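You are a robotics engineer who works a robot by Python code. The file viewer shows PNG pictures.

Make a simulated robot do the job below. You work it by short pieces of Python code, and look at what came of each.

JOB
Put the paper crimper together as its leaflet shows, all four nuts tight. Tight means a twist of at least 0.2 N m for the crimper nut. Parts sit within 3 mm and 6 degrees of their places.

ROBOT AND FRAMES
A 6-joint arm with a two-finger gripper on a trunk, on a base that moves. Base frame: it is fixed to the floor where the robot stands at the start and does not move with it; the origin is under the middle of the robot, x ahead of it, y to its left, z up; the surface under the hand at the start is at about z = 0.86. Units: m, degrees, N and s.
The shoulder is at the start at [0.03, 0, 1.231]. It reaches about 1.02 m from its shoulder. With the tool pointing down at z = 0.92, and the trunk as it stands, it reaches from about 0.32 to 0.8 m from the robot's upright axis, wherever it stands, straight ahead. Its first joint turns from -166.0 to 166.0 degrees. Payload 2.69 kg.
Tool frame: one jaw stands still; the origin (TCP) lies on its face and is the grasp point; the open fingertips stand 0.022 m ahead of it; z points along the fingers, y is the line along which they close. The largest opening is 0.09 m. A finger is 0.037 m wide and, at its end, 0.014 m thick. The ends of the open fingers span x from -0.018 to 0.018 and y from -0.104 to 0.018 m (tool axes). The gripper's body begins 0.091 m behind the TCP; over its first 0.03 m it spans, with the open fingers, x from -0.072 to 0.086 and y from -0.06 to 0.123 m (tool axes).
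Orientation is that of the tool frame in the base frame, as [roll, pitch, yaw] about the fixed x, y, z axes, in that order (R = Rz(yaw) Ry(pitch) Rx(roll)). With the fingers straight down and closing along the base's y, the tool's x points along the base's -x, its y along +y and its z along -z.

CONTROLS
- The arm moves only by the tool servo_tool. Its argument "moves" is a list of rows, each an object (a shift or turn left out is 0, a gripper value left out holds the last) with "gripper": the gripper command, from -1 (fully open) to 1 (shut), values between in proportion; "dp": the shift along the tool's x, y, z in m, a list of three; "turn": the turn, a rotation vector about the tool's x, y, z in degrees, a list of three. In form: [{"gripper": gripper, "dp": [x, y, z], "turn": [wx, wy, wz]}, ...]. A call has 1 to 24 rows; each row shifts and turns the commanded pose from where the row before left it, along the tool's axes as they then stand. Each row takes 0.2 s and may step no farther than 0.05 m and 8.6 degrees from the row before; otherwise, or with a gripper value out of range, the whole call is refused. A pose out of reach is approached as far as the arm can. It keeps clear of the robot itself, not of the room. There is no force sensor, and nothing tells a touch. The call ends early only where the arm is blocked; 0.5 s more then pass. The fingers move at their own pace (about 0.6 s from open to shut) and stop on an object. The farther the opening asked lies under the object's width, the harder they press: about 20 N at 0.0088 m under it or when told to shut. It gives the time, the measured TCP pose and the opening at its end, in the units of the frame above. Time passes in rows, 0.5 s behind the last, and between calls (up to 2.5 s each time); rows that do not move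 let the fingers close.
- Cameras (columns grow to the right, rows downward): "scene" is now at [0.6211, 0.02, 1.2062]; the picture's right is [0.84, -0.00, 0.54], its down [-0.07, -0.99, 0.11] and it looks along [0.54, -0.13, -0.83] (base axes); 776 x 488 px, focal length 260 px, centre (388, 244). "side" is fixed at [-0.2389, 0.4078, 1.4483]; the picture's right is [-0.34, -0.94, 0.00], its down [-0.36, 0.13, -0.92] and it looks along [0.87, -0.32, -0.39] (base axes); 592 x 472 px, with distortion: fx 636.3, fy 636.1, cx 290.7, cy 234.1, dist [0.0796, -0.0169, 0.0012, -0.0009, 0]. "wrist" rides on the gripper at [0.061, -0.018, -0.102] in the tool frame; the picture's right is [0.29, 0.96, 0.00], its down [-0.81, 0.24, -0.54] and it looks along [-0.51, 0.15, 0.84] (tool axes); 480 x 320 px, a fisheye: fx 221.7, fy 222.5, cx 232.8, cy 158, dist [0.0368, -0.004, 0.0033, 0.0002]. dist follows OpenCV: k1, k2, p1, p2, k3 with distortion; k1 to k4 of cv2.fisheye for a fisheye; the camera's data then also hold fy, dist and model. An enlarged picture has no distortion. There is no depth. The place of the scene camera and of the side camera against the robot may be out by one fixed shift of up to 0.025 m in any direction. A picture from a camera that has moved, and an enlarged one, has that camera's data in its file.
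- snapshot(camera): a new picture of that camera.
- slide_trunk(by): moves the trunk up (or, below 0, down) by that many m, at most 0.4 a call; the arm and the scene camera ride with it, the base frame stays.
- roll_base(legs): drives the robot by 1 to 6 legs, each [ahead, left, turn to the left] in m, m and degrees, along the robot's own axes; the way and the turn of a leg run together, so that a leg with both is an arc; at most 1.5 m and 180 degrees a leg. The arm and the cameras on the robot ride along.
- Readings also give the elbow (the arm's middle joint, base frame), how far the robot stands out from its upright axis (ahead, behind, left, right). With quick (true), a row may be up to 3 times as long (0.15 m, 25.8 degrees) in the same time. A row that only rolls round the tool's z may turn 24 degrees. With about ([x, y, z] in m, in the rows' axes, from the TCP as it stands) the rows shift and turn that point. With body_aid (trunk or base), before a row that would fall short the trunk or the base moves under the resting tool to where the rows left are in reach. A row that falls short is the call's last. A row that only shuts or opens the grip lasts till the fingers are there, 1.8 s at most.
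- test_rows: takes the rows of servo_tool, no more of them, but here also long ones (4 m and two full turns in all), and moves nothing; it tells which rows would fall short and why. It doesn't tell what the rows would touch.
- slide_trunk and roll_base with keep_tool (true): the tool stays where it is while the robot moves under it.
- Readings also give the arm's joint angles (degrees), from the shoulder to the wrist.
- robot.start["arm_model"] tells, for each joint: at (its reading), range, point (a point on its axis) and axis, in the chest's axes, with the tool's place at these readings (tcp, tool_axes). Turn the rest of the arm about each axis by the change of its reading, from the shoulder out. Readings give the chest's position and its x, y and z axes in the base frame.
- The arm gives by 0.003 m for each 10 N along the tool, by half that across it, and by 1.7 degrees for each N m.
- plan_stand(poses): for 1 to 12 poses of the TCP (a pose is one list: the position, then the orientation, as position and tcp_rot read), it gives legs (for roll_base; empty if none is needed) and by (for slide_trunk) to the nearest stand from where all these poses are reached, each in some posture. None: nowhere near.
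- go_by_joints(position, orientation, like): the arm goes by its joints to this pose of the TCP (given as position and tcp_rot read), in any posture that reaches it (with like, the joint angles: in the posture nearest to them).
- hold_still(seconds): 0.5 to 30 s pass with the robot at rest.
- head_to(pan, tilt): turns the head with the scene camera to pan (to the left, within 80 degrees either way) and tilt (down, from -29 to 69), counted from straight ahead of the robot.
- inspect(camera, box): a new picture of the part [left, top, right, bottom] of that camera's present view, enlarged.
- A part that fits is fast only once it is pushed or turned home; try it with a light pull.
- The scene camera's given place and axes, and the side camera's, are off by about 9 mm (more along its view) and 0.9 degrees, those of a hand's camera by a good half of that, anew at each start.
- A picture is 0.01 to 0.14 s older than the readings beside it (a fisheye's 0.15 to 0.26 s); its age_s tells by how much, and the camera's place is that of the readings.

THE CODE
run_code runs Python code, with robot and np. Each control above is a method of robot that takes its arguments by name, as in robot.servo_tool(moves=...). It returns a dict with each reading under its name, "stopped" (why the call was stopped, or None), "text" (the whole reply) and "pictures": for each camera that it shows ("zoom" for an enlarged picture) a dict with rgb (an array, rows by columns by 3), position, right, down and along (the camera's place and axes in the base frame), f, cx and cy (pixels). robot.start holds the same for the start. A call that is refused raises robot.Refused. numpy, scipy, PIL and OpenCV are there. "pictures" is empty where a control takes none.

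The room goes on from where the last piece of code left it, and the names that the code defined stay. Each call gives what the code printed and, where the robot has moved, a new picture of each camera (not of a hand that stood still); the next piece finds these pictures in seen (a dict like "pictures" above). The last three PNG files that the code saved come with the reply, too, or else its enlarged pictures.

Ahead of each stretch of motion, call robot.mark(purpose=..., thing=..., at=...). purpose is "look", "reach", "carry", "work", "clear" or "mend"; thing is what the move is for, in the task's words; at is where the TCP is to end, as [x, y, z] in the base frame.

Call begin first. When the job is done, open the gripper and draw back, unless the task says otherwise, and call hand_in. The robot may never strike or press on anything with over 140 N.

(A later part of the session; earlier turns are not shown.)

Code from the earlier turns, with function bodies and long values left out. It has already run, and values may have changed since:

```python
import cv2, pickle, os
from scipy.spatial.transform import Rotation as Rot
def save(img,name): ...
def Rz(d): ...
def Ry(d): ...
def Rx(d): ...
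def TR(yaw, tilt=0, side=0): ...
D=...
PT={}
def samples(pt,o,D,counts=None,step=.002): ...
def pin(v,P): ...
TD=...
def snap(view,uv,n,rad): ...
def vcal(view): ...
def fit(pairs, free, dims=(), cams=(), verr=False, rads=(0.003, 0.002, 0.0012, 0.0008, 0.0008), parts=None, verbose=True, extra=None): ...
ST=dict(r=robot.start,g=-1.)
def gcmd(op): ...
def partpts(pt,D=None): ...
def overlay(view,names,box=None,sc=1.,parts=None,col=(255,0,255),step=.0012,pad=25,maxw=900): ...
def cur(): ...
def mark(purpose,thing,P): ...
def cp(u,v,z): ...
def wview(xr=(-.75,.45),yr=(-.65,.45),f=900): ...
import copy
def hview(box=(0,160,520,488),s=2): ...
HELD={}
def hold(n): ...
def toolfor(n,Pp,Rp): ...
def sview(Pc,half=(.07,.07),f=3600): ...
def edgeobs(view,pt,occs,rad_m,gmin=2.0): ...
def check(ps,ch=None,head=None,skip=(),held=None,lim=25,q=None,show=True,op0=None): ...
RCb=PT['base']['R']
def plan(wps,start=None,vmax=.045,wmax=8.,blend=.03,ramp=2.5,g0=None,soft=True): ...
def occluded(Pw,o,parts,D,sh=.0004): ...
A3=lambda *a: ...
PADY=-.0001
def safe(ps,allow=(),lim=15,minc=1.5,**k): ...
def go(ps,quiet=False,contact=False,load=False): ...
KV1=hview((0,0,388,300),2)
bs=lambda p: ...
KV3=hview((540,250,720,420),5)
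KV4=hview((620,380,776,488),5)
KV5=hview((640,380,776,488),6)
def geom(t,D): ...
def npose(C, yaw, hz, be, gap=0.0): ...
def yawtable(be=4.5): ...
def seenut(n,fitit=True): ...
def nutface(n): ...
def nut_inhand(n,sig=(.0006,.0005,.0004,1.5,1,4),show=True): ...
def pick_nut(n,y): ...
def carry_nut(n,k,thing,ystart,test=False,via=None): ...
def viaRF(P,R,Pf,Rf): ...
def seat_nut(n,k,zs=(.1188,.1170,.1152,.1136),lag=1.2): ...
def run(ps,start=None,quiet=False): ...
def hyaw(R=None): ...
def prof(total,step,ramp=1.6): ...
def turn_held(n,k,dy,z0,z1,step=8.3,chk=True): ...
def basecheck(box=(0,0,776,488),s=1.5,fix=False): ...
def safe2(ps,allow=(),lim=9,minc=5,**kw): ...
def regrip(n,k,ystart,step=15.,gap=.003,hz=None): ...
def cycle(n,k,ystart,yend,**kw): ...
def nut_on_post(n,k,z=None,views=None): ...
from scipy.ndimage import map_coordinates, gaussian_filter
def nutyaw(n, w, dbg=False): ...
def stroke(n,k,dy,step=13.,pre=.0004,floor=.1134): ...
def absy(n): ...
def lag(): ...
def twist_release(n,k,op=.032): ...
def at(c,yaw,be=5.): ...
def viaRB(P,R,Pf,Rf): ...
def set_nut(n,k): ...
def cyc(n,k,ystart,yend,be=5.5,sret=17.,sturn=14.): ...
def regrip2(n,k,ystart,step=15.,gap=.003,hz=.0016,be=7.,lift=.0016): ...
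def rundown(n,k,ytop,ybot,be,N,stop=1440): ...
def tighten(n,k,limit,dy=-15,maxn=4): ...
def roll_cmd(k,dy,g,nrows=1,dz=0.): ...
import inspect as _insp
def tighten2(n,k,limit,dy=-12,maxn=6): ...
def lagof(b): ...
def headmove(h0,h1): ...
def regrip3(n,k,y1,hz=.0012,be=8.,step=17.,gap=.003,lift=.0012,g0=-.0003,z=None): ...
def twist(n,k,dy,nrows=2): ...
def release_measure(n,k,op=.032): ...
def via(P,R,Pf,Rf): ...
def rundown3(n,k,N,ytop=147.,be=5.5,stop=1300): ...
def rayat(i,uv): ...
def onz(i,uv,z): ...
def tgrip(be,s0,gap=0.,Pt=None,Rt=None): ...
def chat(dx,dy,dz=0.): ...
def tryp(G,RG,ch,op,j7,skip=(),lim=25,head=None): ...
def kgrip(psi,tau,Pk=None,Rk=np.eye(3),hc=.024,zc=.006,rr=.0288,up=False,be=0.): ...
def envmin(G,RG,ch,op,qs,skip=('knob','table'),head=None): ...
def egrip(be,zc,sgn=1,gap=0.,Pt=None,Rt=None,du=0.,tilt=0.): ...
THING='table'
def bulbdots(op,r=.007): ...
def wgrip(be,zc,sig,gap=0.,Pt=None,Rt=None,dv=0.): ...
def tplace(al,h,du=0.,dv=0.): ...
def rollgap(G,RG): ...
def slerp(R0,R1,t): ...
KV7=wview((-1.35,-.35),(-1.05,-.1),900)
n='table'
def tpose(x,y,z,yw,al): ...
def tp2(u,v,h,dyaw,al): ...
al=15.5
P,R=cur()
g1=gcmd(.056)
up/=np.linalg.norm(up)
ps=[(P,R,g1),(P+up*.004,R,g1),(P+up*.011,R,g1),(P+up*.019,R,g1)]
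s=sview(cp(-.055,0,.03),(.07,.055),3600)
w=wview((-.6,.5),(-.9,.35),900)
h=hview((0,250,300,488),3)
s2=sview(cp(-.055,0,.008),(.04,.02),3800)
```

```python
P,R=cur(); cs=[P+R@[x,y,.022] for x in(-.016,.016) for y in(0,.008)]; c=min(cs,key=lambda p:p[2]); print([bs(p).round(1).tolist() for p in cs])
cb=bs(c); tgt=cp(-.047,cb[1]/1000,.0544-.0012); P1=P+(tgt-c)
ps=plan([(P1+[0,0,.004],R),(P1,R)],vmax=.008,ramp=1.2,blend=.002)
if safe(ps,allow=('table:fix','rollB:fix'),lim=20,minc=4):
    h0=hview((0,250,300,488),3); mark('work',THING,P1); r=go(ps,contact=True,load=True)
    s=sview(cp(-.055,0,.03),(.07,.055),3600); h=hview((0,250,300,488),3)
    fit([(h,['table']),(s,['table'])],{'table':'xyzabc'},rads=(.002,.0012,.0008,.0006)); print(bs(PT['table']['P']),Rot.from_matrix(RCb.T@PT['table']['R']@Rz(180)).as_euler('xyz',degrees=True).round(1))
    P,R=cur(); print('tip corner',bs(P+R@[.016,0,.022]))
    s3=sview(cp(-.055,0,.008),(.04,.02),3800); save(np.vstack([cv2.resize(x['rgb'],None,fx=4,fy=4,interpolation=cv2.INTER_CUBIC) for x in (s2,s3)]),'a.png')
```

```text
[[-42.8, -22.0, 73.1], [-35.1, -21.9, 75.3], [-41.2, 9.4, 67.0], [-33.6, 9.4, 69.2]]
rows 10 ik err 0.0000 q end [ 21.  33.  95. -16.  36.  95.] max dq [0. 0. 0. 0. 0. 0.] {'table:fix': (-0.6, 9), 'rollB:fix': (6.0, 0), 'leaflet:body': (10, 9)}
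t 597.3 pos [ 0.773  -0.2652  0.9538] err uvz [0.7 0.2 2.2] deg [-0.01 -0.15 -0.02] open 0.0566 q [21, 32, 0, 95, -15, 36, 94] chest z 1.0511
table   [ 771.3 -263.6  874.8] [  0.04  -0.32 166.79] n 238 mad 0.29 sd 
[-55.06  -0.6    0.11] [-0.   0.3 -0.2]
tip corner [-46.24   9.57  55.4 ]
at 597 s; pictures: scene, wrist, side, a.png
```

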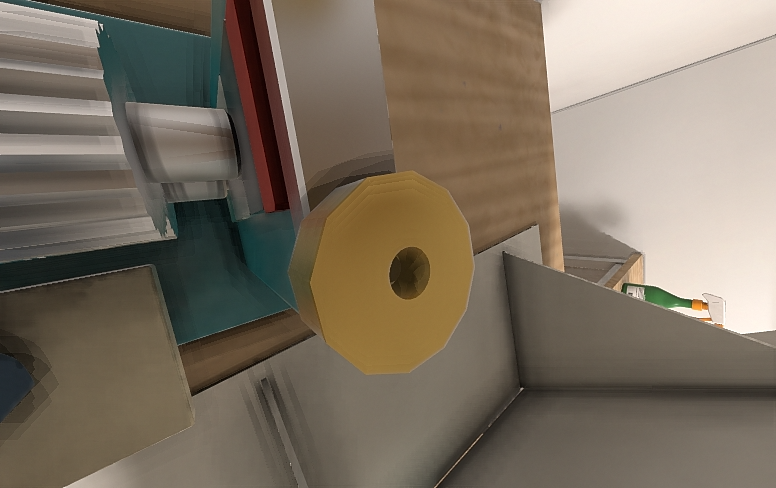

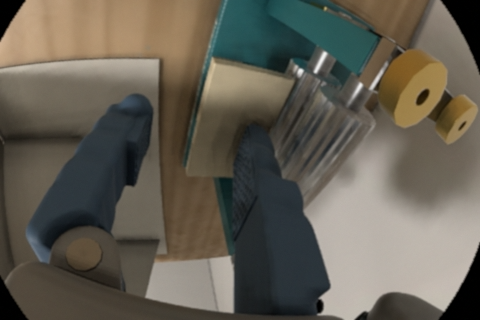

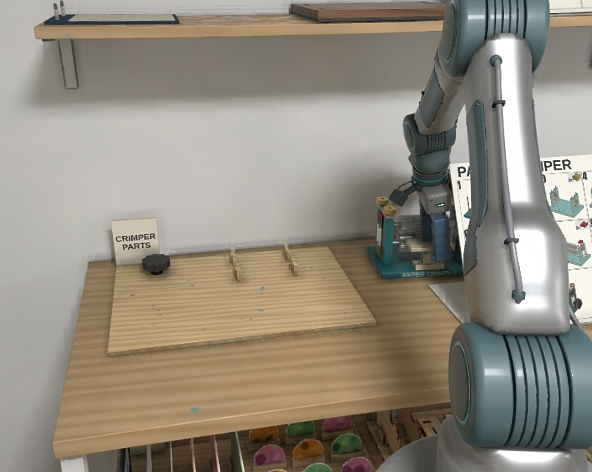

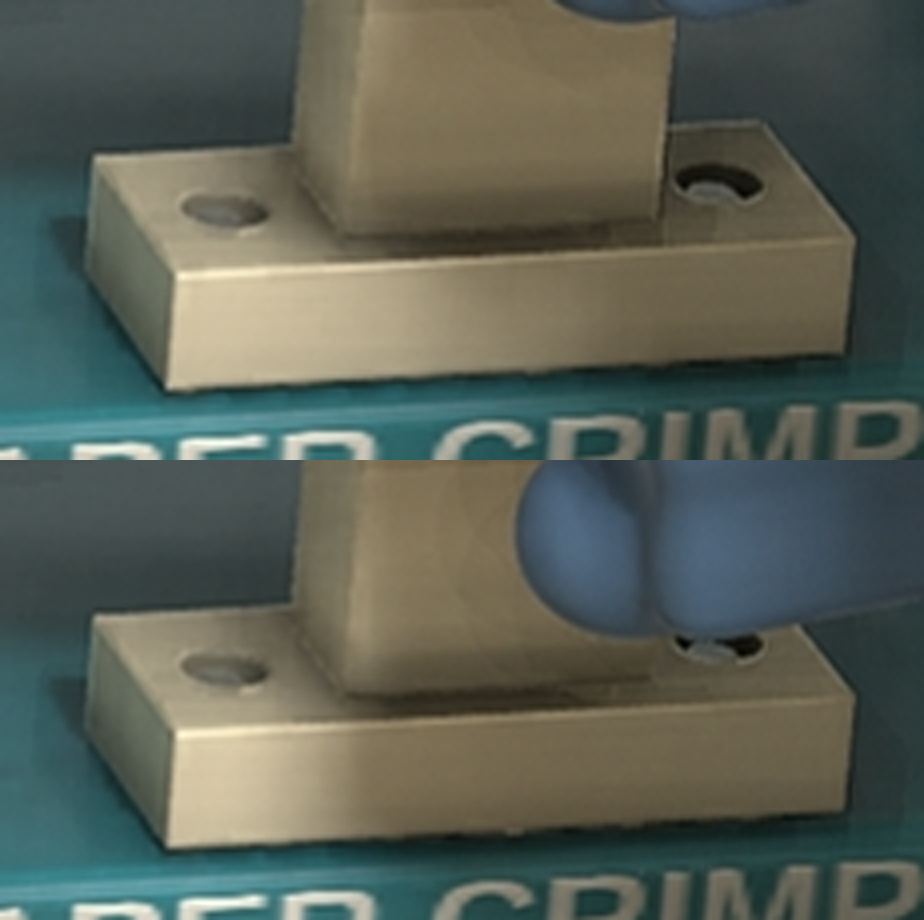

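```python
PT['table']['P'],PT['table']['R']=tplace(0,0,-.0003,-.0003)
_geom2=geom
def geom(t,D):
    if t=='knob10':
        a=np.radians(np.arange(61)*6.); rr=D['kR']+D['kA']*np.cos(10*a); V=lambda z,dr=0:[A3((r+dr)*np.cos(x),(r+dr)*np.sin(x),z) for x,r in zip(a,rr)]
        T,B=V(D['kH']),V(D['kH']-D['kT']); S=[(T[i],T[i+1]) for i in range(60)]+[(B[i],B[i+1]) for i in range(60)]
        return S,[(A3(0,0,D['k0']),2,D['hR'],0,360)],[(A3(0,0,D['kH']-D['kT']),A3(0,0,D['kH']),D['kR']-D['kA']-.0002),(A3(0,0,0),A3(0,0,D['kH']-D['kT']),D['hR'])],[]
    return _geom2(t,D)
_samples=samples
def samples(pt,o,D,counts=None,step=.002):
    P,T,cs=_samples(pt,o,D,counts,step)
    if pt['t']=='knob10':
        i=sum(cs[:120]); P=P.copy(); P[i:i+cs[120]+cs[121]]=pt['P']+pt['R']@[0,0,D['kH']-.005]   # the rim has no round outline
    return P,T,cs
D.update(kA=.0011,kR=.028,kH=.0292,kT=.0135,k0=.0004); TD['knob10']=['kR','kA','kH','kT','hR']
K0=copy.deepcopy(PT['knob']); PT['knob']['t']='knob10'; res=[]
for v in (KV1,KV3,KV4,KV5,KV7): v['parts']={'knob':PT['knob']}
for yw in np.arange(0,36,4.):
    PT['knob']['R']=Rz(yw); sc_=0
    for v in (KV1,KV7):
        e=edgeobs(v,PT['knob'],[PT['knob']],.003); sc_+=np.mean(np.abs(e['r']/e['ppm']))*1000
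    res.append((round(sc_,2),yw))
print(sorted(res)); PT['knob']['R']=Rz(min(res)[1])
fit([(v,['knob']) for v in (KV1,KV3,KV4,KV5,KV7)],{'knob':'xyc'},dims=('kR','kA','kH','kT','hR'),verr=True,rads=(.002,.0015,.0012,.0008,.0006),verbose=2)
def strip(vs,names,H=480): return np.hstack([cv2.resize(o_,None,fx=H/o_.shape[0],fy=H/o_.shape[0],interpolation=cv2.INTER_AREA)[:H] for o_ in (overlay(v,names) for v in vs)])
save(strip((KV4,KV5,KV3),['knob']),'a.png'); save(strip((KV1,KV7),['knob']),'b.png')
```

```text
[(np.float64(1.2), np.float64(32.0)), (np.float64(1.31), np.float64(28.0)), (np.float64(1.43), np.float64(0.0)), (np.float64(1.57), np.float64(24.0)), (np.float64(1.77), np.float64(4.0)), (np.float64(1.9), np.float64(20.0)), (np.float64(2.03), np.float64(8.0)), (np.float64(2.24), np.float64(16.0)), (np.float64(2.37), np.float64(12.0))]
knob    [954.4 262.9 867.7] [ 0.    0.   30.73] n 377 mad 0.15 sd [0.12 0.14 6.73]
{'kR': 27.4, 'kA': 1.41, 'kH': 29.95, 'kT': 14.42, 'hR': 12.81}
at 597 s; pictures: a.png, b.png
```

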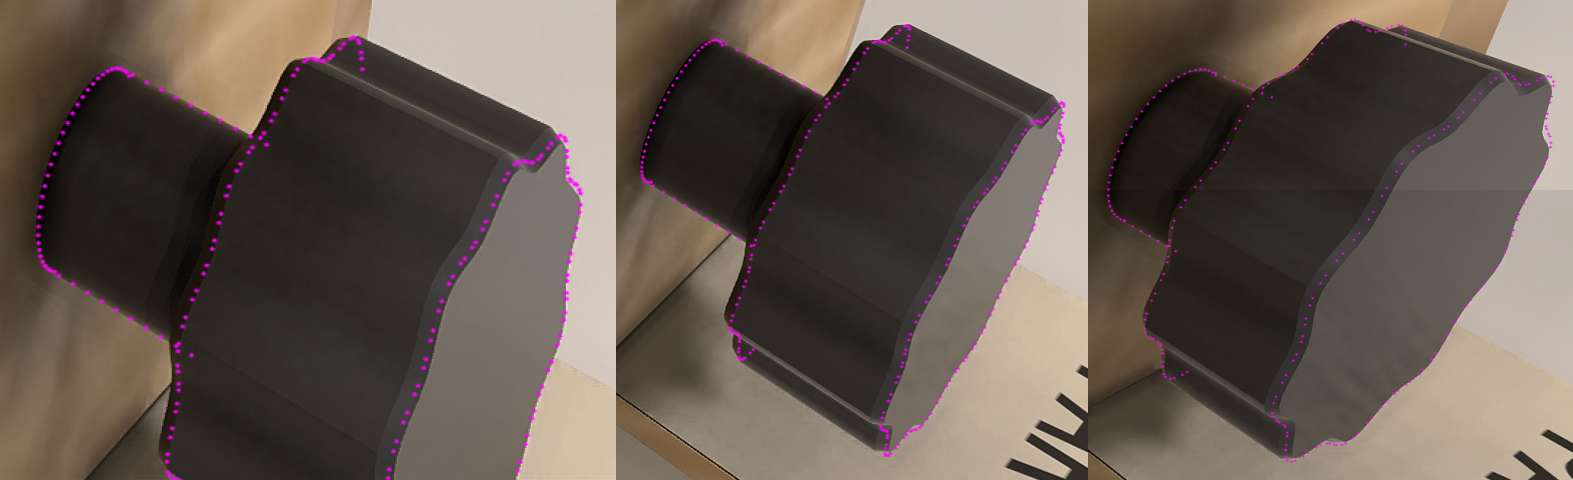

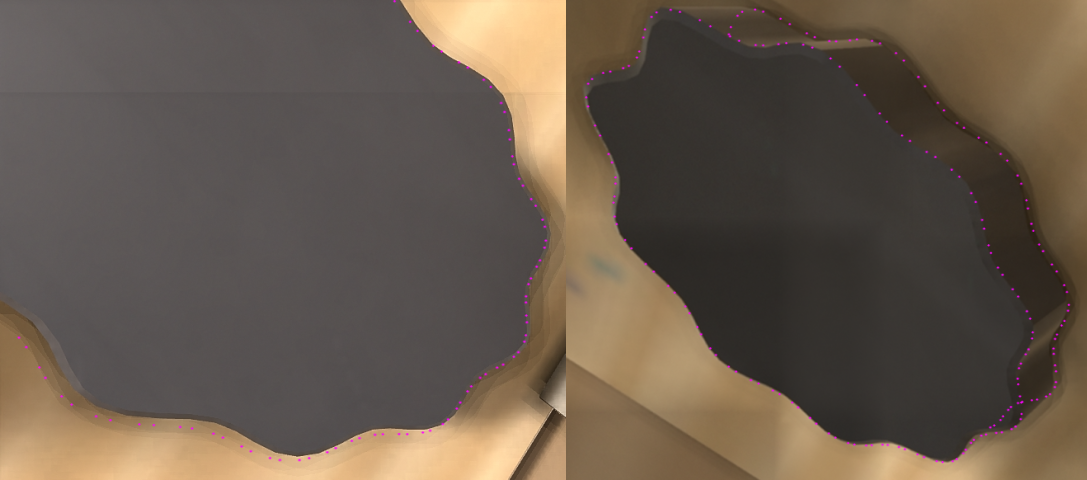

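```python
THING='knob'; n='knob'; KB=dict(psi=-5.3,tau=55)
def kgrip2(psi,tau,gap=0.,Pk=None,Rk=np.eye(3),hc=.0225,xc=.0075,zc=.004,rr=.0276):
    Pk=PT['knob']['P'] if Pk is None else Pk
    R=Rk@Rz(psi)@TR(0)@Ry(-tau); E=Pk+Rk@[0,0,hc]+R[:,1]*(rr+gap); return E-R@[xc,PADY,zc],R
_pp=partpts
def partpts(pt,D=None):
    Cy,B=_pp(pt,D)
    if pt['t']=='knob10': Cy=[(Cy[0][0],Cy[0][1],.0285),Cy[1]]
    return Cy,B
P,R=cur(); G,RG=kgrip2(gap=.003,**KB); up=np.array([0,0,1.]); up=up-R[:,1]*(up@R[:,1]); up/=np.linalg.norm(up)
R2=RCb@TR(-90)@Rx(-7)@Ry(-8); R3=TR(-60)@Ry(-6); R4=Rz(-18)@TR(0)@Ry(-33)
wp=[(P+[0,0,.016],R,None),(cp(-.058,.004,.150),R2,None),(np.array([.81,-.08,1.03]),R3,.064),(np.array([.885,.22,.975]),R4,.072),(G-RG[:,2]*.05+[0,0,.008],RG,.072)]
bl=[.008,.025,.08,.05,.015]; Gp=G-RG[:,2]*.028
ps=plan(wp+[(Gp,RG,.072)],blend=bl,vmax=.042); print(len(ps),G.round(4))
safe(ps+[(G,RG,ps[-1][2])],allow=('table:fix','knob:fix','board:fix'),lim=22,minc=3); print(ST['Q'][::6].round(0))
```

```text
21 [0.9583 0.2934 0.8986]
rows 44 ik err 0.0000 q end [-28.  55.  77. -93.  27. 114.] max dq [ 2.  2.  3. 10.  6.  9.] {'knob:fix': (1.9, 43), 'leaflet:body': (3.6, 3), 'board:fix': (5.8, 43), 'nutC:fix': (7.3, 8), 'knob:mov': (8.5, 43), 'rollB:fix': (9.8, 0), 'table:fix': (10, 0), 'bench2:fix': (13, 43), 'board:mov': (14, 43), 'board:cam': (15, 43), 'base:fix': (17, 9), 'strap2:fix': (18, 7), 'bench2:mov': (21, 43)}
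[[ 21.  32.  94. -15.  38.  94.]
 [ 18.  32.  82.  -8.  59.  80.]
 [  9.  32.  81.  -6.  62.  65.]
 [ -3.  33.  83. -11.  56.  58.]
 [-14.  35.  84. -22.  46.  62.]
 [-25.  40.  83. -41.  36.  72.]
 [-30.  47.  85. -90.  28. 113.]
 [-29.  53.  79. -94.  27. 116.]]
at 597 s; pictures: none, as the robot has not moved
```

```python
R4=Rz(-24)@TR(0)@Ry(-36)
wp=[(P+[0,0,.022]+RCb@[.001,0,0],slerp(R,R2,.4),None),(cp(-.056,.004,.152),R2,None),(np.array([.81,-.08,1.03]),R3,.064),(np.array([.885,.21,.98]),R4,.072),(G-RG[:,2]*.055+[0,0,.008],RG,.072)]
ps=plan(wp+[(Gp,RG,.072)],blend=bl,vmax=.040,wmax=7); print(len(ps))
if safe(ps+[(G,RG,ps[-1][2])],allow=('table:fix','knob:fix','board:fix'),lim=22,minc=5.5):
    mark('reach',THING,G); go(ps)
    w=wview((-1.0,.3),(-.7,.45),700); h=hview((0,160,520,488),2)
    save(overlay(w,[n],box=(0,0,*w['rgb'].shape[1::-1])),'a.png'); save(overlay(h,[n],box=(0,0,*h['rgb'].shape[1::-1])),'b.png')
```

```text
23
rows 48 ik err 0.0000 q end [-28.  55.  77. -93.  27. 114.] max dq [2. 2. 3. 8. 5. 6.] {'knob:fix': (1.9, 47), 'board:fix': (5.8, 47), 'leaflet:body': (6.9, 3), 'nutC:fix': (8.1, 9), 'knob:mov': (8.5, 47), 'rollB:fix': (9.5, 0), 'table:fix': (9.8, 0), 'bench2:fix': (13, 47), 'board:mov': (14, 47), 'board:cam': (15, 47), 'base:fix': (17, 9), 'strap2:fix': (19, 8), 'bench2:mov': (21, 47)}
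t 603.2 pos [0.9381 0.2948 0.9157] err uvz [ 2.8 -0.2  1. ] deg [-0.04 -0.08 -0.09] open 0.0712 q [-29, 50, 0, 83, -95, 28, 118] chest z 1.0528
at 603 s; pictures: scene, wrist, side, a.png, b.png
```

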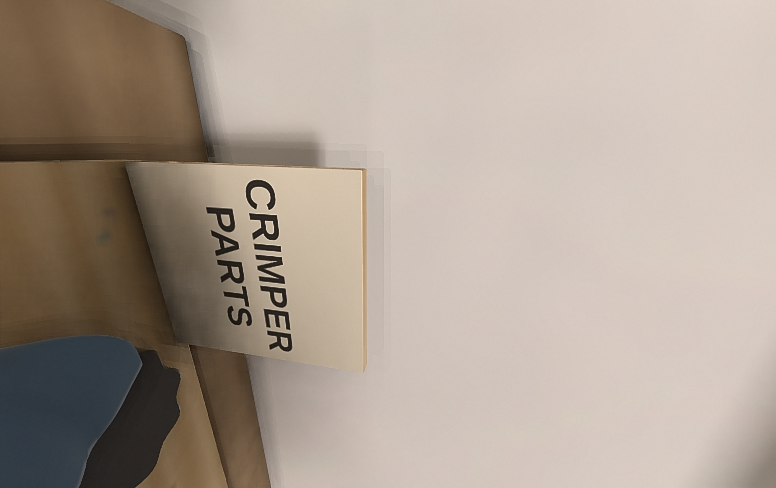

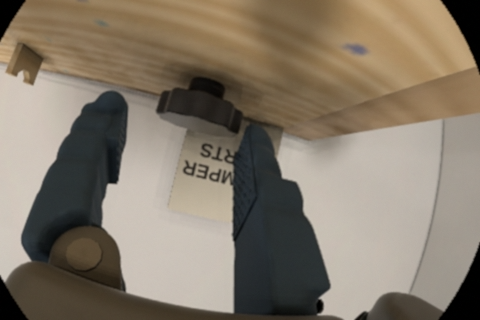

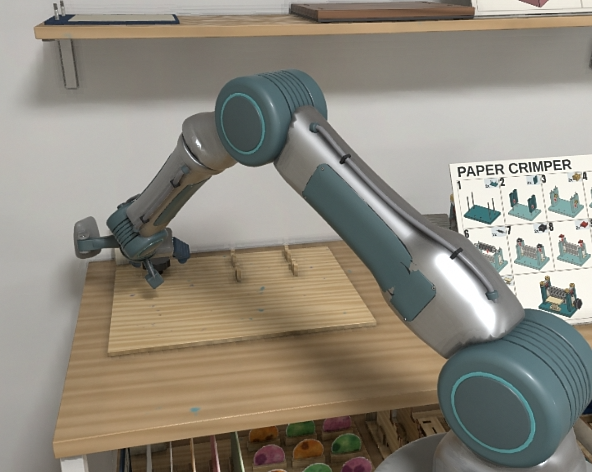

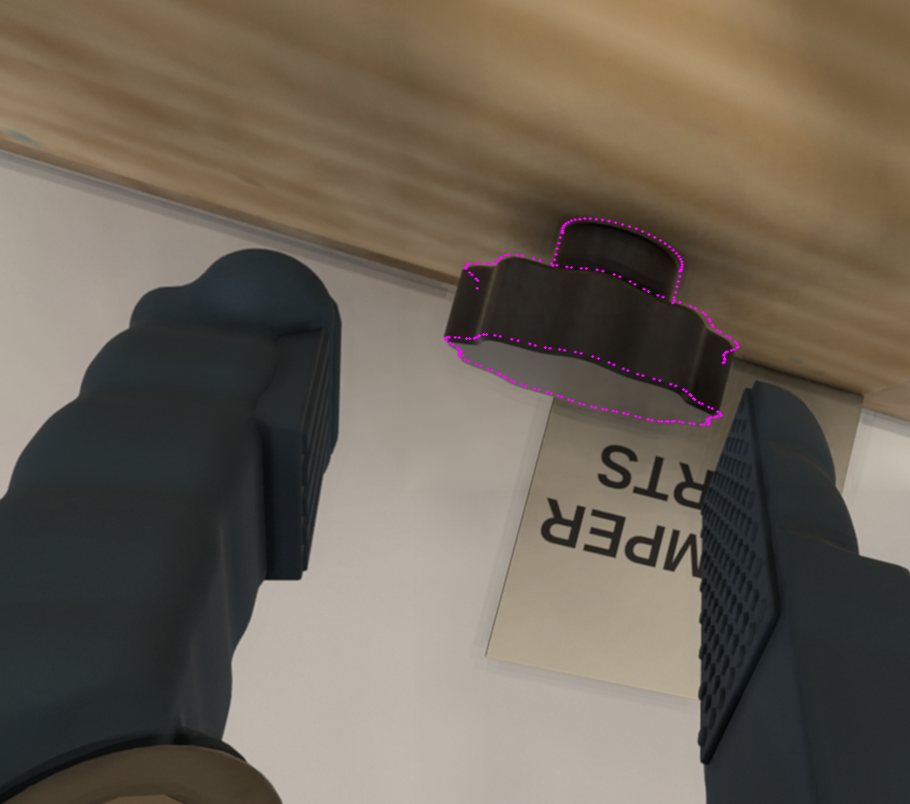

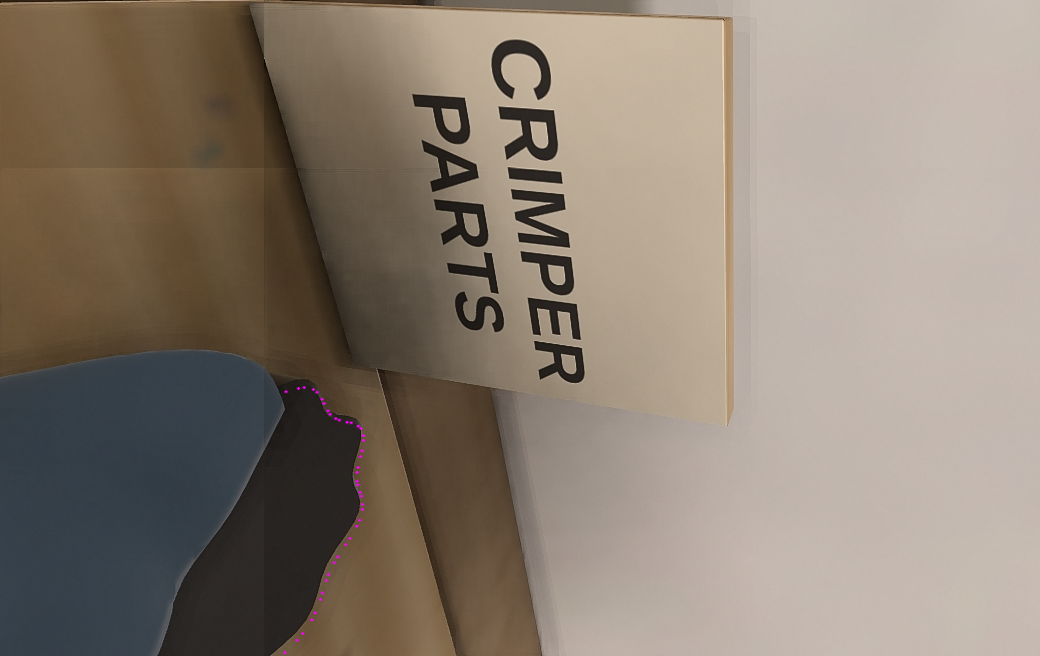

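```python
keep=copy.deepcopy(PT[n])
for vs in ([h],[w]):
    PT[n]=copy.deepcopy(keep); fit([(v,[n]) for v in vs],{n:'xy'},rads=(.003,.002,.0012,.0008))
PT[n]=keep
G,RG=kgrip2(gap=.0035,**KB); go(plan([(G,RG,.066)],vmax=.016,ramp=1.2))
def seeknob(): return wview((-.85,.15),(-.65,.2),1100),hview((0,300,260,488),3.5)
w,h=seeknob()
for vs in ([h],[w],[w,h]):
    PT[n]=copy.deepcopy(keep); fit([(v,[n]) for v in vs],{n:'xy' if len(vs)==1 else 'xyzc'},rads=(.003,.002,.0012,.0008))
save(overlay(w,[n],box=(0,0,*w['rgb'].shape[1::-1])),'a.png'); save(overlay(h,[n],box=(0,0,*h['rgb'].shape[1::-1])),'b.png')
P,R=cur(); print('to go',(R.T@(kgrip2(**KB)[0]-P)*1000).round(2))
```

```text
knob    [954.5 264.7 867.7] [ 0.    0.   30.73] n 21 mad 0.13 sd 
knob    [956.6 262.2 867.7] [ 0.    0.   30.73] n 93 mad 0.31 sd 
t 604.1 pos [0.9578 0.2941 0.8988] err uvz [-0.5  0.1  0.2] deg [ 0.31  0.09 -0.16] open 0.0664 q [-28, 54, 0, 78, -94, 27, 116] chest z 1.0528
knob    [954.6 265.3 867.7] [ 0.    0.   30.73] n 13 mad 0.25 sd 
knob    [950.5 264.5 867.7] [ 0.    0.   30.73] n 60 mad 0.28 sd 
knob    [955.5 263.6 865.9] [ 0.    0.   29.72] n 111 mad 0.24 sd 
to go [ 0.66 -2.9   2.42]
at 604 s; pictures: scene, wrist, side, a.png, b.png
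```

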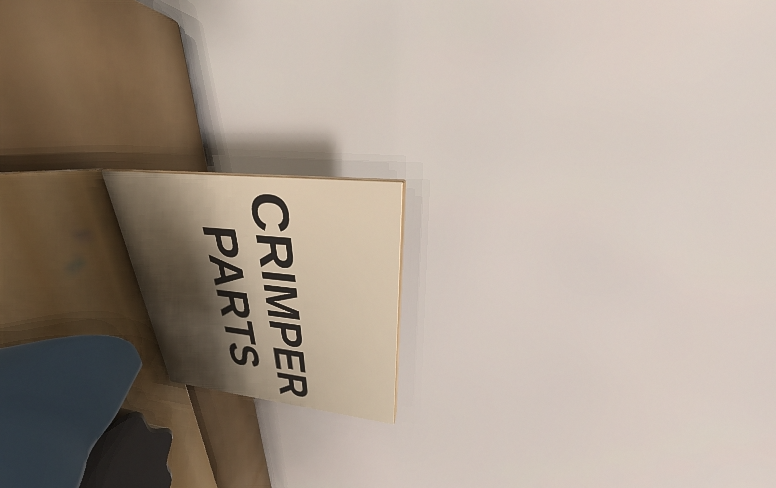

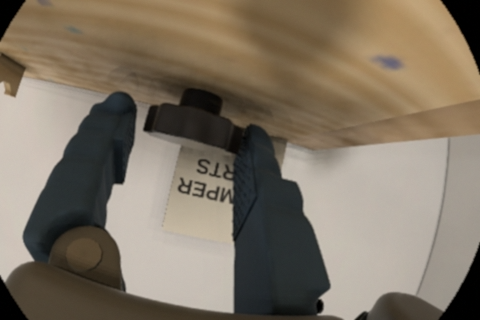

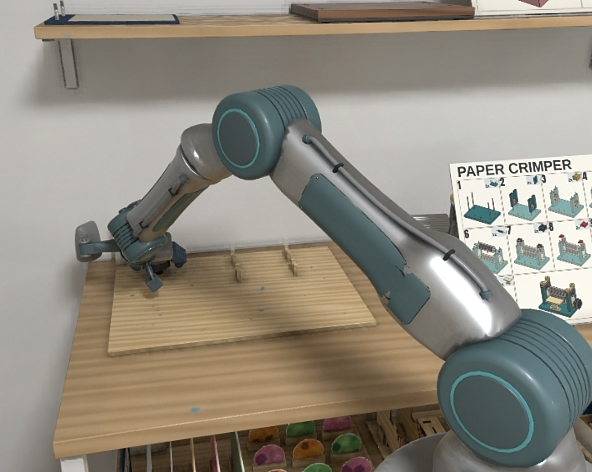

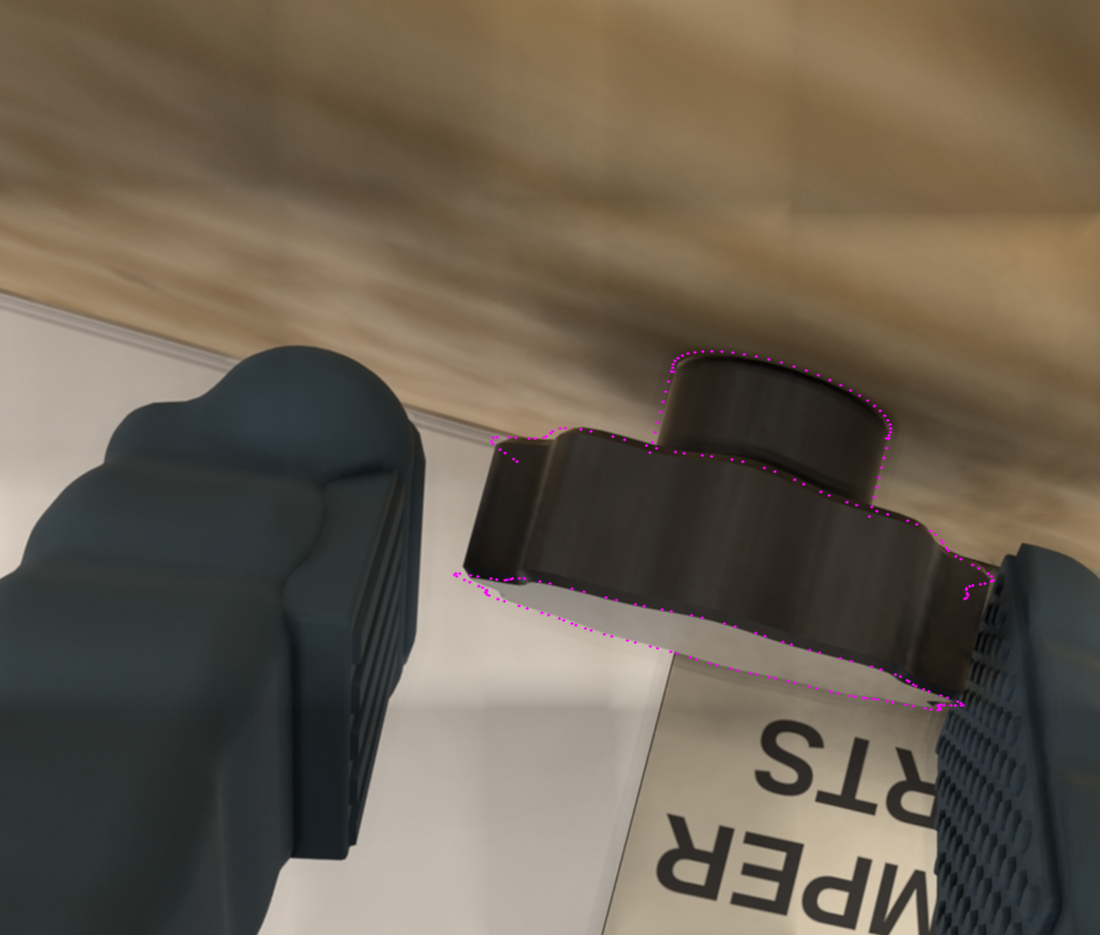

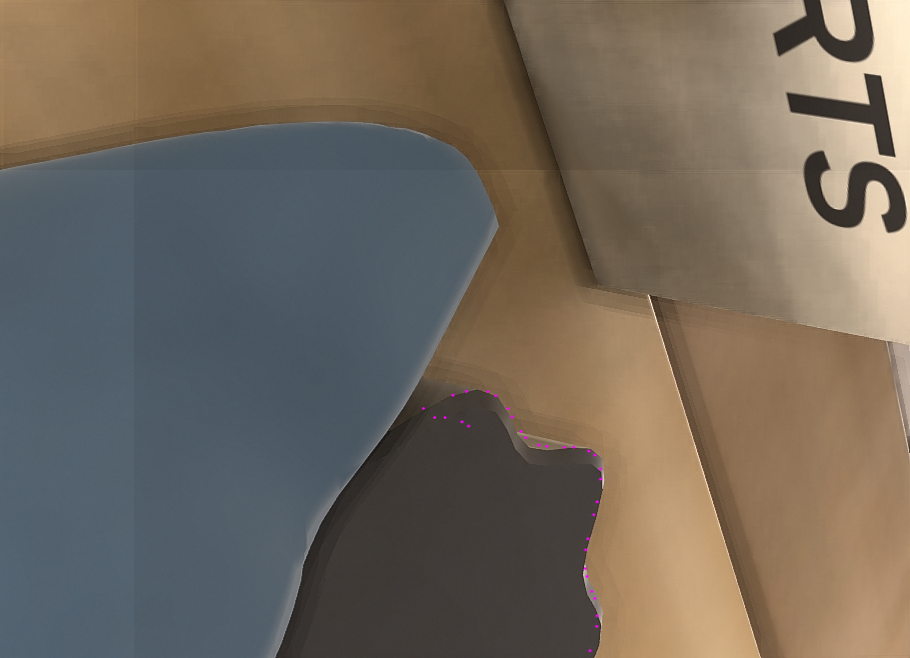

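```python
P,R=cur(); Pg=P+R@[.0003,-.0026,.0015]
r=go([(Pg,RG,ST['g']),(Pg,RG,1.),(Pg,RG,1.),(Pg,RG,1.)],contact=True)
w,h=seeknob(); fit([(w,[n]),(h,[n])],{n:'xyzabc'},rads=(.003,.002,.0012,.0008,.0006),verbose=2); hold(n); print((HELD[n][0]*1000).round(2))
save(overlay(w,[n],box=(300,200,1100,800)),'a.png'); save(overlay(h,[n],box=(200,200,800,658)),'b.png')
```

```text
t 605.2 pos [0.9586 0.2915 0.8977] err uvz [-0.   0.1  0.1] deg [-0.17  0.21  0.16] open 0.0558 q [-28, 54, 0, 78, -94, 27, 115] chest z 1.0528
knob    [954.  264.  866.3] [ 2.64  3.13 28.82] n 93 mad 0.21 sd [ 0.26  0.21  0.1   5.55  4.57 19.08]
[ 26.98 -27.66  16.43]
at 605 s; pictures: scene, wrist, side, a.png, b.png
```

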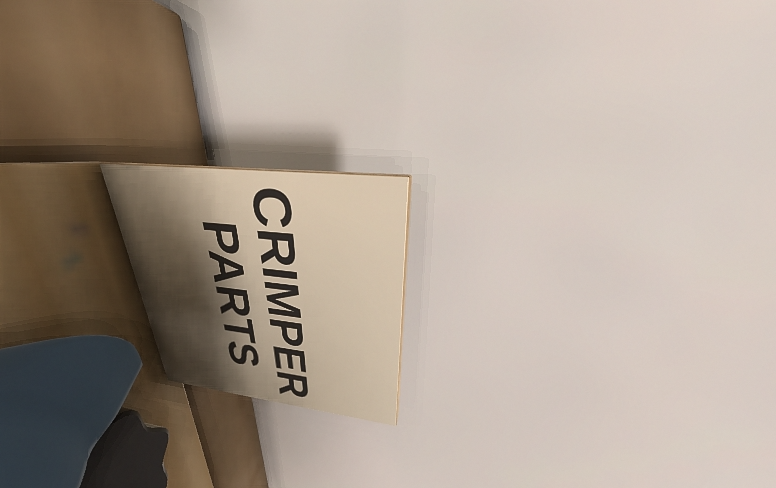

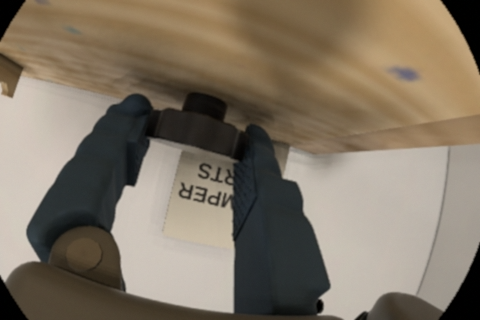

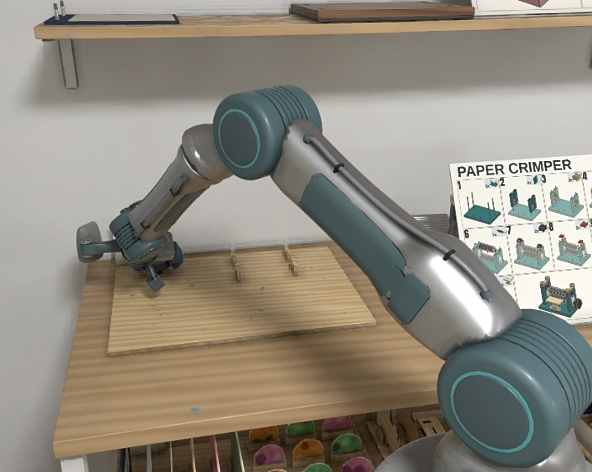

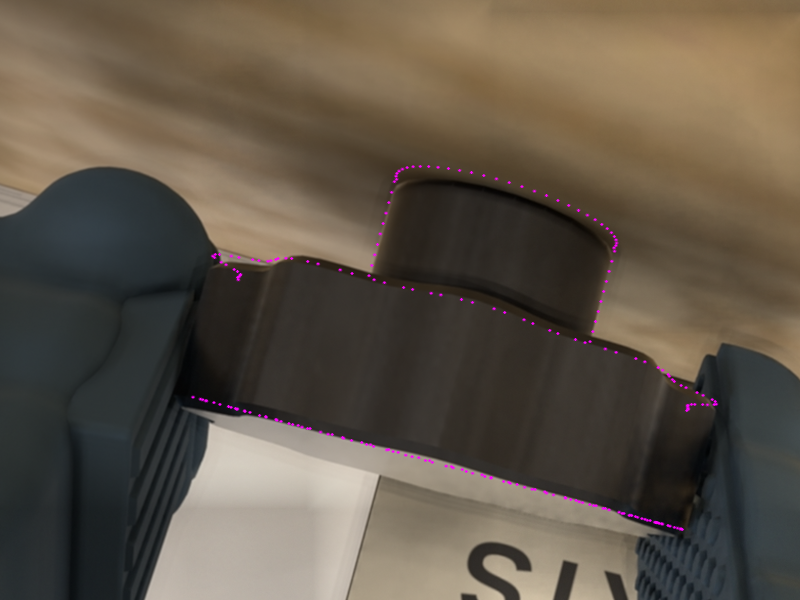

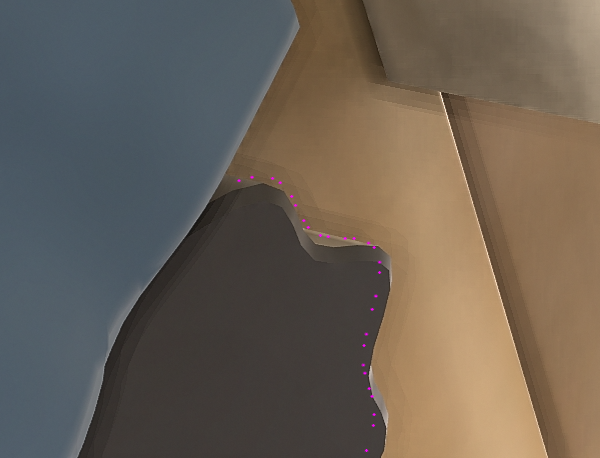

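```python
from scipy.spatial import cKDTree
KD=dict(R=.0276,A=.0014,H=.030,B=.015,c=.0009,hR=.013)
def kmesh(K=KD,N=180):
    a=np.arange(N)*2*np.pi/N; r=K['R']+K['A']*np.cos(10*a); c=K['c']; one=np.ones(N)
    rings=[(one*(K['hR']-c),0),(one*K['hR'],c),(one*K['hR'],K['B']),(r-c,K['B']),(r,K['B']+c),(r,K['H']-c),(r-c,K['H'])]
    return np.array([np.c_[q*np.cos(a),q*np.sin(a),one*z] for q,z in rings])
def kdense(K=KD):
    M=kmesh(K); return np.vstack([M.reshape(-1,3)]+[(M[i]+(M[i+1]-M[i])*t) for i in(1,4) for t in np.linspace(0,1,22)[1:-1]])
def ksil(view,pt,K=KD,ns=220):
    v=vcal(view); H_,W_=view['rgb'].shape[:2]; M=kmesh(K); UV=pin(v,M.reshape(-1,3)@pt['R'].T+pt['P']).reshape(len(M),-1,2); m=np.zeros((H_,W_),np.uint8); U=np.round(UV*16).astype(np.int32)
    for i in (0,6): cv2.fillPoly(m,[U[i]],1,8,4)
    for i in range(6):
        A,B=U[i],U[i+1]
        for q in np.stack([A,np.roll(A,-1,0),np.roll(B,-1,0),B],1): cv2.fillConvexPoly(m,q,1,8,4)
    c=max(cv2.findContours(m,cv2.RETR_EXTERNAL,cv2.CHAIN_APPROX_NONE)[0],key=len)[:,0].astype(float); g=gaussian_filter(m.astype(float),3); gy,gx=np.gradient(g)
    c=c[::max(1,len(c)//ns)]; c=c[(c[:,0]>14)&(c[:,0]<W_-14)&(c[:,1]>14)&(c[:,1]<H_-14)]; ci=c.astype(int); nn=-np.c_[gx[ci[:,1],ci[:,0]],gy[ci[:,1],ci[:,0]]]; nn/=np.linalg.norm(nn,axis=1)[:,None]+1e-12
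    L=kdense(K); X=L@pt['R'].T+pt['P']; uv=pin(v,X); T=cKDTree(uv); idx=[]
    for p,q in zip(c,nn):
        j=np.array(T.query(p,14)[1]); j=j[np.abs((uv[j]-p)@[-q[1],q[0]])<6] if (np.abs((uv[j]-p)@[-q[1],q[0]])<6).any() else j; idx.append(j[np.argmax(uv[j]@q)])
    idx=np.array(idx); ok=~occluded(X[idx],v['position'],view.get('occ',[])+view.get('hide',[]),D); return idx[ok],X[idx][ok],uv[idx][ok],nn[ok]
def kfit(views,pt,rads=(.003,.002,.0012,.0008,.0006),dims=(),prior=(.003,5.),show=True):
    P0,R0=pt['P'].copy(),pt['R'].copy()
    for rad in rads:
        m=6+len(dims); Hm=np.zeros((m,m)); b=np.zeros(m); rs=[]
        for view in views:
            v=vcal(view); Rv=np.c_[v['right'],v['down'],v['along']]; idx,X,uv,nn=ksil(view,pt); c=(X-v['position'])@Rv; pp_=v['f']/c[:,2]
            off,g=snap(view,uv,nn,max(3,round(rad*np.median(pp_)))); G=(v['f']/c[:,2:]*np.c_[nn,-(nn*c[:,:2]).sum(1)/c[:,2]])@Rv.T; C=pt['P']
            J=np.c_[G,np.cross(X-C,G)]
            for k_ in dims: J=np.c_[J,(((kdense({**KD,k_:KD[k_]+1e-5})-kdense())[idx]@pt['R'].T)*G).sum(1)/1e-5]
            sig=np.hypot(.00015*pp_,.6); w_=(g>2)*np.minimum(g/6,1)**.5/(1+(off/np.maximum(rad*pp_*.4,sig*1.3))**2)**.5/sig*.4; Jw=J*w_[:,None]; Hm+=Jw.T@Jw; b+=Jw.T@(off*w_); rs.append((off/pp_*1000)[g>2])
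        W=np.r_[[1/prior[0]**2]*3,[1/np.radians(prior[1])**2]*3,[1/.001**2]*len(dims)]; Hm+=np.diag(W); b[:6]-=W[:6]*np.r_[pt['P']-P0,Rot.from_matrix(pt['R']@R0.T).as_rotvec()]
        dx=np.linalg.solve(Hm,b); pt['P']=pt['P']+dx[:3]; pt['R']=Rot.from_rotvec(dx[3:6]).as_matrix()@pt['R']
        for k_,x in zip(dims,dx[6:]): KD[k_]+=x
    sd_=np.sqrt(np.diag(np.linalg.inv(Hm)))
    if show: print('n',[len(r) for r in rs],'mad',[round(float(np.median(np.abs(r))),2) for r in rs],'sd',(sd_[:3]*1000).round(2),np.degrees(sd_[3:6]).round(2),{k_:round(KD[k_]*1000,2) for k_ in dims})
def kshow(view,pt,box=None):
    img=view['rgb'].copy()
    for p in ksil(view,pt)[2]: cv2.circle(img,tuple(np.round(p*16).astype(int)),14,(255,0,255),-1,cv2.LINE_AA,4)
    return img if box is None else img[box[1]:box[3],box[0]:box[2]]
def khand():
    hold(n); R=cur()[1]; print('knob foot in hand',(HELD[n][0]*1000).round(2),'axis',HELD[n][1][:,2].round(3),'tilt %.1f side %.1f'%(np.degrees(np.arctan2(-HELD[n][1][0,2],-HELD[n][1][2,2])),np.degrees(np.arcsin(HELD[n][1][1,2]))))
PT[n]['P']=np.array([.9552,.2638,.8663]); PT[n]['R']=Rz(30); kfit([w,h],PT[n]); khand()
P,R=cur(); mark('carry',THING,kgrip2(-90,55,0,cp(0,-.0995,.0344),RCb@Rx(90))[0])
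r=go([(P+[0,0,.003],R,1.),(P+[-.002,0,.010],R,1.),(P+[-.006,0,.022],R,1.)])
w,h=seeknob(); KW1,KH1=w,h; kfit([w,h],PT[n]); khand(); kfit([w,h],PT[n],dims=('R','A','H','B','hR','c'),rads=(.0012,.0008,.0006)); khand()
save(kshow(w,PT[n],(300,200,1100,800)),'a.png'); save(kshow(h,PT[n],(200,200,800,658)),'b.png')
```

```text
n [134, 51] mad [0.17, 0.06] sd [0.09 0.09 0.07] [0.19 0.22 0.36] {}
knob foot in hand [ 25.61 -28.02  16.19] axis [-0.827  0.001 -0.562] tilt 55.8 side 0.0
t 606.3 pos [0.9535 0.2916 0.9192] err uvz [ 0.9  0.3 -0.5] deg [ 0.1   0.05 -0.  ] open 0.0558 q [-28, 51, 0, 80, -92, 27, 112] chest z 1.0528
n [168, 51] mad [0.17, 0.23] sd [0.09 0.11 0.05] [0.17 0.16 0.4 ] {}
knob foot in hand [ 25.33 -27.39  15.96] axis [-0.818 -0.001 -0.575] tilt 54.9 side -0.0
n [186, 52] mad [0.07, 0.12] sd [0.18 0.09 0.13] [0.16 0.33 0.34] {'R': np.float64(27.81), 'A': np.float64(1.51), 'H': np.float64(30.18), 'B': np.float64(14.99), 'hR': np.float64(12.55), 'c': np.float64(1.44)}
knob foot in hand [ 25.48 -27.74  16.  ] axis [-0.819  0.001 -0.574] tilt 55.0 side 0.0
at 606 s; pictures: scene, wrist, side, a.png, b.png
```

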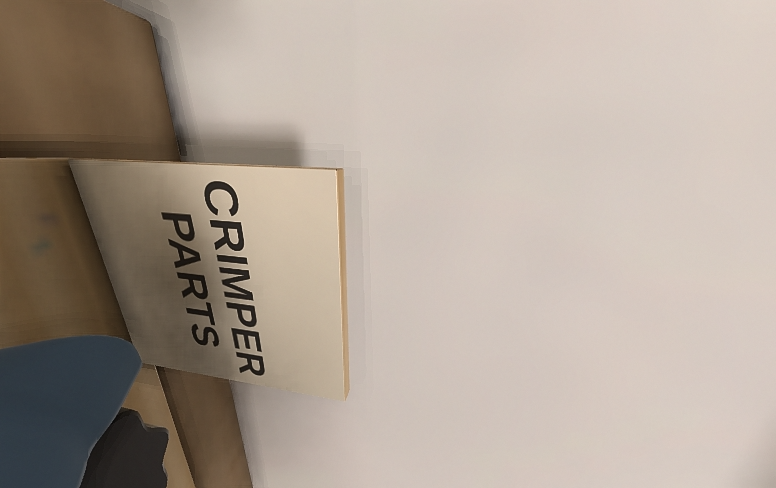

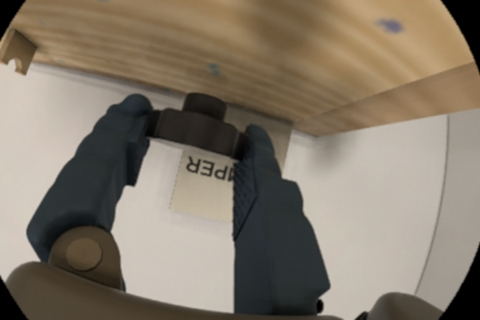

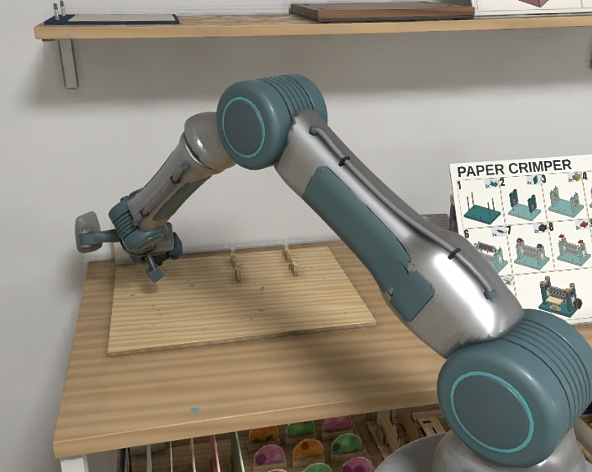

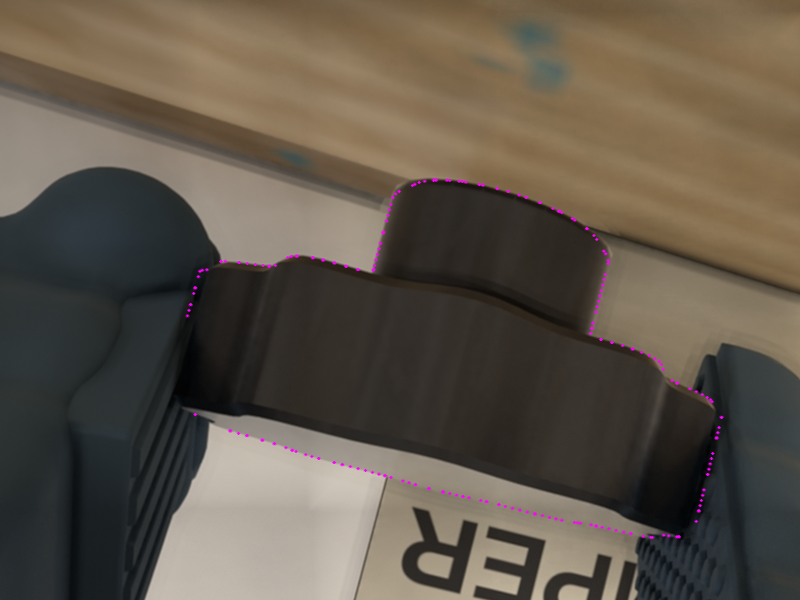

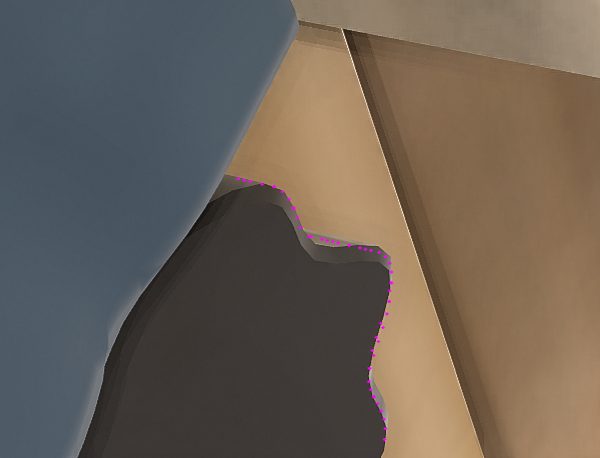

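```python
KD.update(hR=.0128,c=.0012)
kfit([KW1,KH1],PT[n],rads=(.0012,.0008,.0006)); khand()
Rrel=HELD[n][1]; ap=Rrel.T@np.array([0,0,1.]); PS0=np.degrees(np.arctan2(ap[1],ap[0])); print(PS0)
def kpose(u,v,z,rho=0.,lean=0.): return toolfor(n,cp(u,v,z),RCb@Rx(90+lean)@Rz(-90+rho-PS0))
def clr(ps,ch,q,names=('leaflet','gus','wall','shelf','nut','strap','base','fr','table','roll','cradle','board')):
    check(ps,ch=ch,q=np.radians(q),held=n,show=False); return '%.3f'%ST['ikerr'],{str(a):b[0] for a,b in sorted(ST['worst'].items(),key=lambda x:x[1])[:4]},ST['Q'][-1].round(0)
for dy in (-.18,-.24):
  for dz in (0.02,.07,.12):
    ch=chat(.139*dy-.012,dy,dz)
    for rho in (0,10,20):
        print(dy,dz,rho,'transit',clr([(*kpose(0,v_,.168,rho),1.) for v_ in (.12,.06,0,-.06,-.12)],ch,[5,40,80,30,60,70])[:2])
    print('   insert',clr([(*kpose(0,-.0995,.0344,3),1.),(*kpose(0,-.122,.0344,3),1.)],ch,[25,55,65,40,70,65]))
```

```text
n [185, 52] mad [0.12, 0.15] sd [0.08 0.09 0.05] [0.15 0.14 0.34] {}
knob foot in hand [ 25.48 -27.54  15.83] axis [-0.821 -0.002 -0.572] tilt 55.1 side -0.1
-34.66704580193238
-0.18 0.02 0 transit ('0.000', {'wall:pod': 11, 'nutD:fix': 15, 'nutB:fix': 15, 'nutA/held': 19})
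-0.18 0.02 10 transit ('0.000', {'nutC:mov': 15, 'nutA:mov': 15, 'nutA/held': 18, 'nutC/held': 19})
-0.18 0.02 20 transit ('0.000', {'nutA:mov': 9.6, 'nutC:mov': 9.7, 'base:mov': 15, 'nutA/held': 18})
   insert ('0.000', {'leaflet:arm': 3.0, 'white2/held': 6.7, 'rollA/held': 7.1, 'brass1/held': 9.3}, array([31., 62., 52., 35., 77., 59.]))
-0.18 0.07 0 transit ('0.000', {'wall:pod': 11, 'nutD:fix': 15, 'nutB:fix': 15, 'nutA/held': 19})
-0.18 0.07 10 transit ('0.000', {'nutC:mov': 15, 'nutA:mov': 15, 'nutA/held': 18, 'nutC/held': 19})
-0.18 0.07 20 transit ('0.000', {'nutA:mov': 9.6, 'nutC:mov': 9.7, 'base:mov': 15, 'nutA/held': 18})
   insert ('0.000', {'white2/held': 6.7, 'rollA/held': 7.1, 'brass1/held': 9.3, 'frB/held': 11}, array([31., 66., 52., 35., 74., 57.]))
-0.18 0.12 0 transit ('0.000', {'shelf:arm': 10, 'wall:pod': 11, 'nutD:fix': 15, 'nutB:fix': 15})
-0.18 0.12 10 transit ('0.000', {'shelf:arm': 15, 'nutC:mov': 15, 'nutA:mov': 15, 'nutA/held': 18})
-0.18 0.12 20 transit ('0.000', {'nutA:mov': 9.6, 'nutC:mov': 9.7, 'base:mov': 15, 'nutA/held': 18})
   insert ('0.000', {'white2/held': 6.7, 'rollA/held': 7.1, 'brass1/held': 9.3, 'frB/held': 11}, array([31., 71., 51., 36., 71., 55.]))
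-0.24 0.02 0 transit ('0.000', {'wall:pod': 11, 'nutD:fix': 15, 'nutB:fix': 15, 'nutA/held': 19})
-0.24 0.02 10 transit ('0.000', {'nutC:mov': 15, 'nutA:mov': 15, 'nutA/held': 18, 'nutC/held': 19})
-0.24 0.02 20 transit ('0.000', {'nutA:mov': 9.6, 'nutC:mov': 9.7, 'base:mov': 15, 'nutA/held': 18})
   insert ('0.000', {'white2/held': 6.7, 'rollA/held': 7.1, 'brass1/held': 9.3, 'frB/held': 11}, array([27., 58., 60., 37., 72., 60.]))
-0.24 0.07 0 transit ('0.000', {'wall:pod': 11, 'nutD:fix': 15, 'nutB:fix': 15, 'nutA/held': 19})
-0.24 0.07 10 transit ('0.000', {'nutC:mov': 15, 'nutA:mov': 15, 'nutA/held': 18, 'nutC/held': 19})
-0.24 0.07 20 transit ('0.000', {'nutA:mov': 9.6, 'nutC:mov': 9.7, 'base:mov': 15, 'nutA/held': 18})
   insert ('0.000', {'white2/held': 6.7, 'rollA/held': 7.1, 'brass1/held': 9.3, 'frB/held': 11}, array([27., 62., 61., 38., 68., 58.]))
-0.24 0.12 0 transit ('0.000', {'shelf:arm': 9.8, 'wall:pod': 11, 'nutD:fix': 15, 'nutB:fix': 15})
-0.24 0.12 10 transit ('0.000', {'shelf:arm': 14, 'nutC:mov': 15, 'nutA:mov': 15, 'nutA/held': 18})
-0.24 0.12 20 transit ('0.000', {'nutA:mov': 9.6, 'nutC:mov': 9.7, 'base:mov': 15, 'nutA/held': 18})
   insert ('0.000', {'white2/held': 6.7, 'rollA/held': 7.1, 'brass1/held': 9.3, 'frB/held': 11}, array([27., 67., 60., 38., 66., 55.]))
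at 606 s; pictures: none, as the robot has not moved
```

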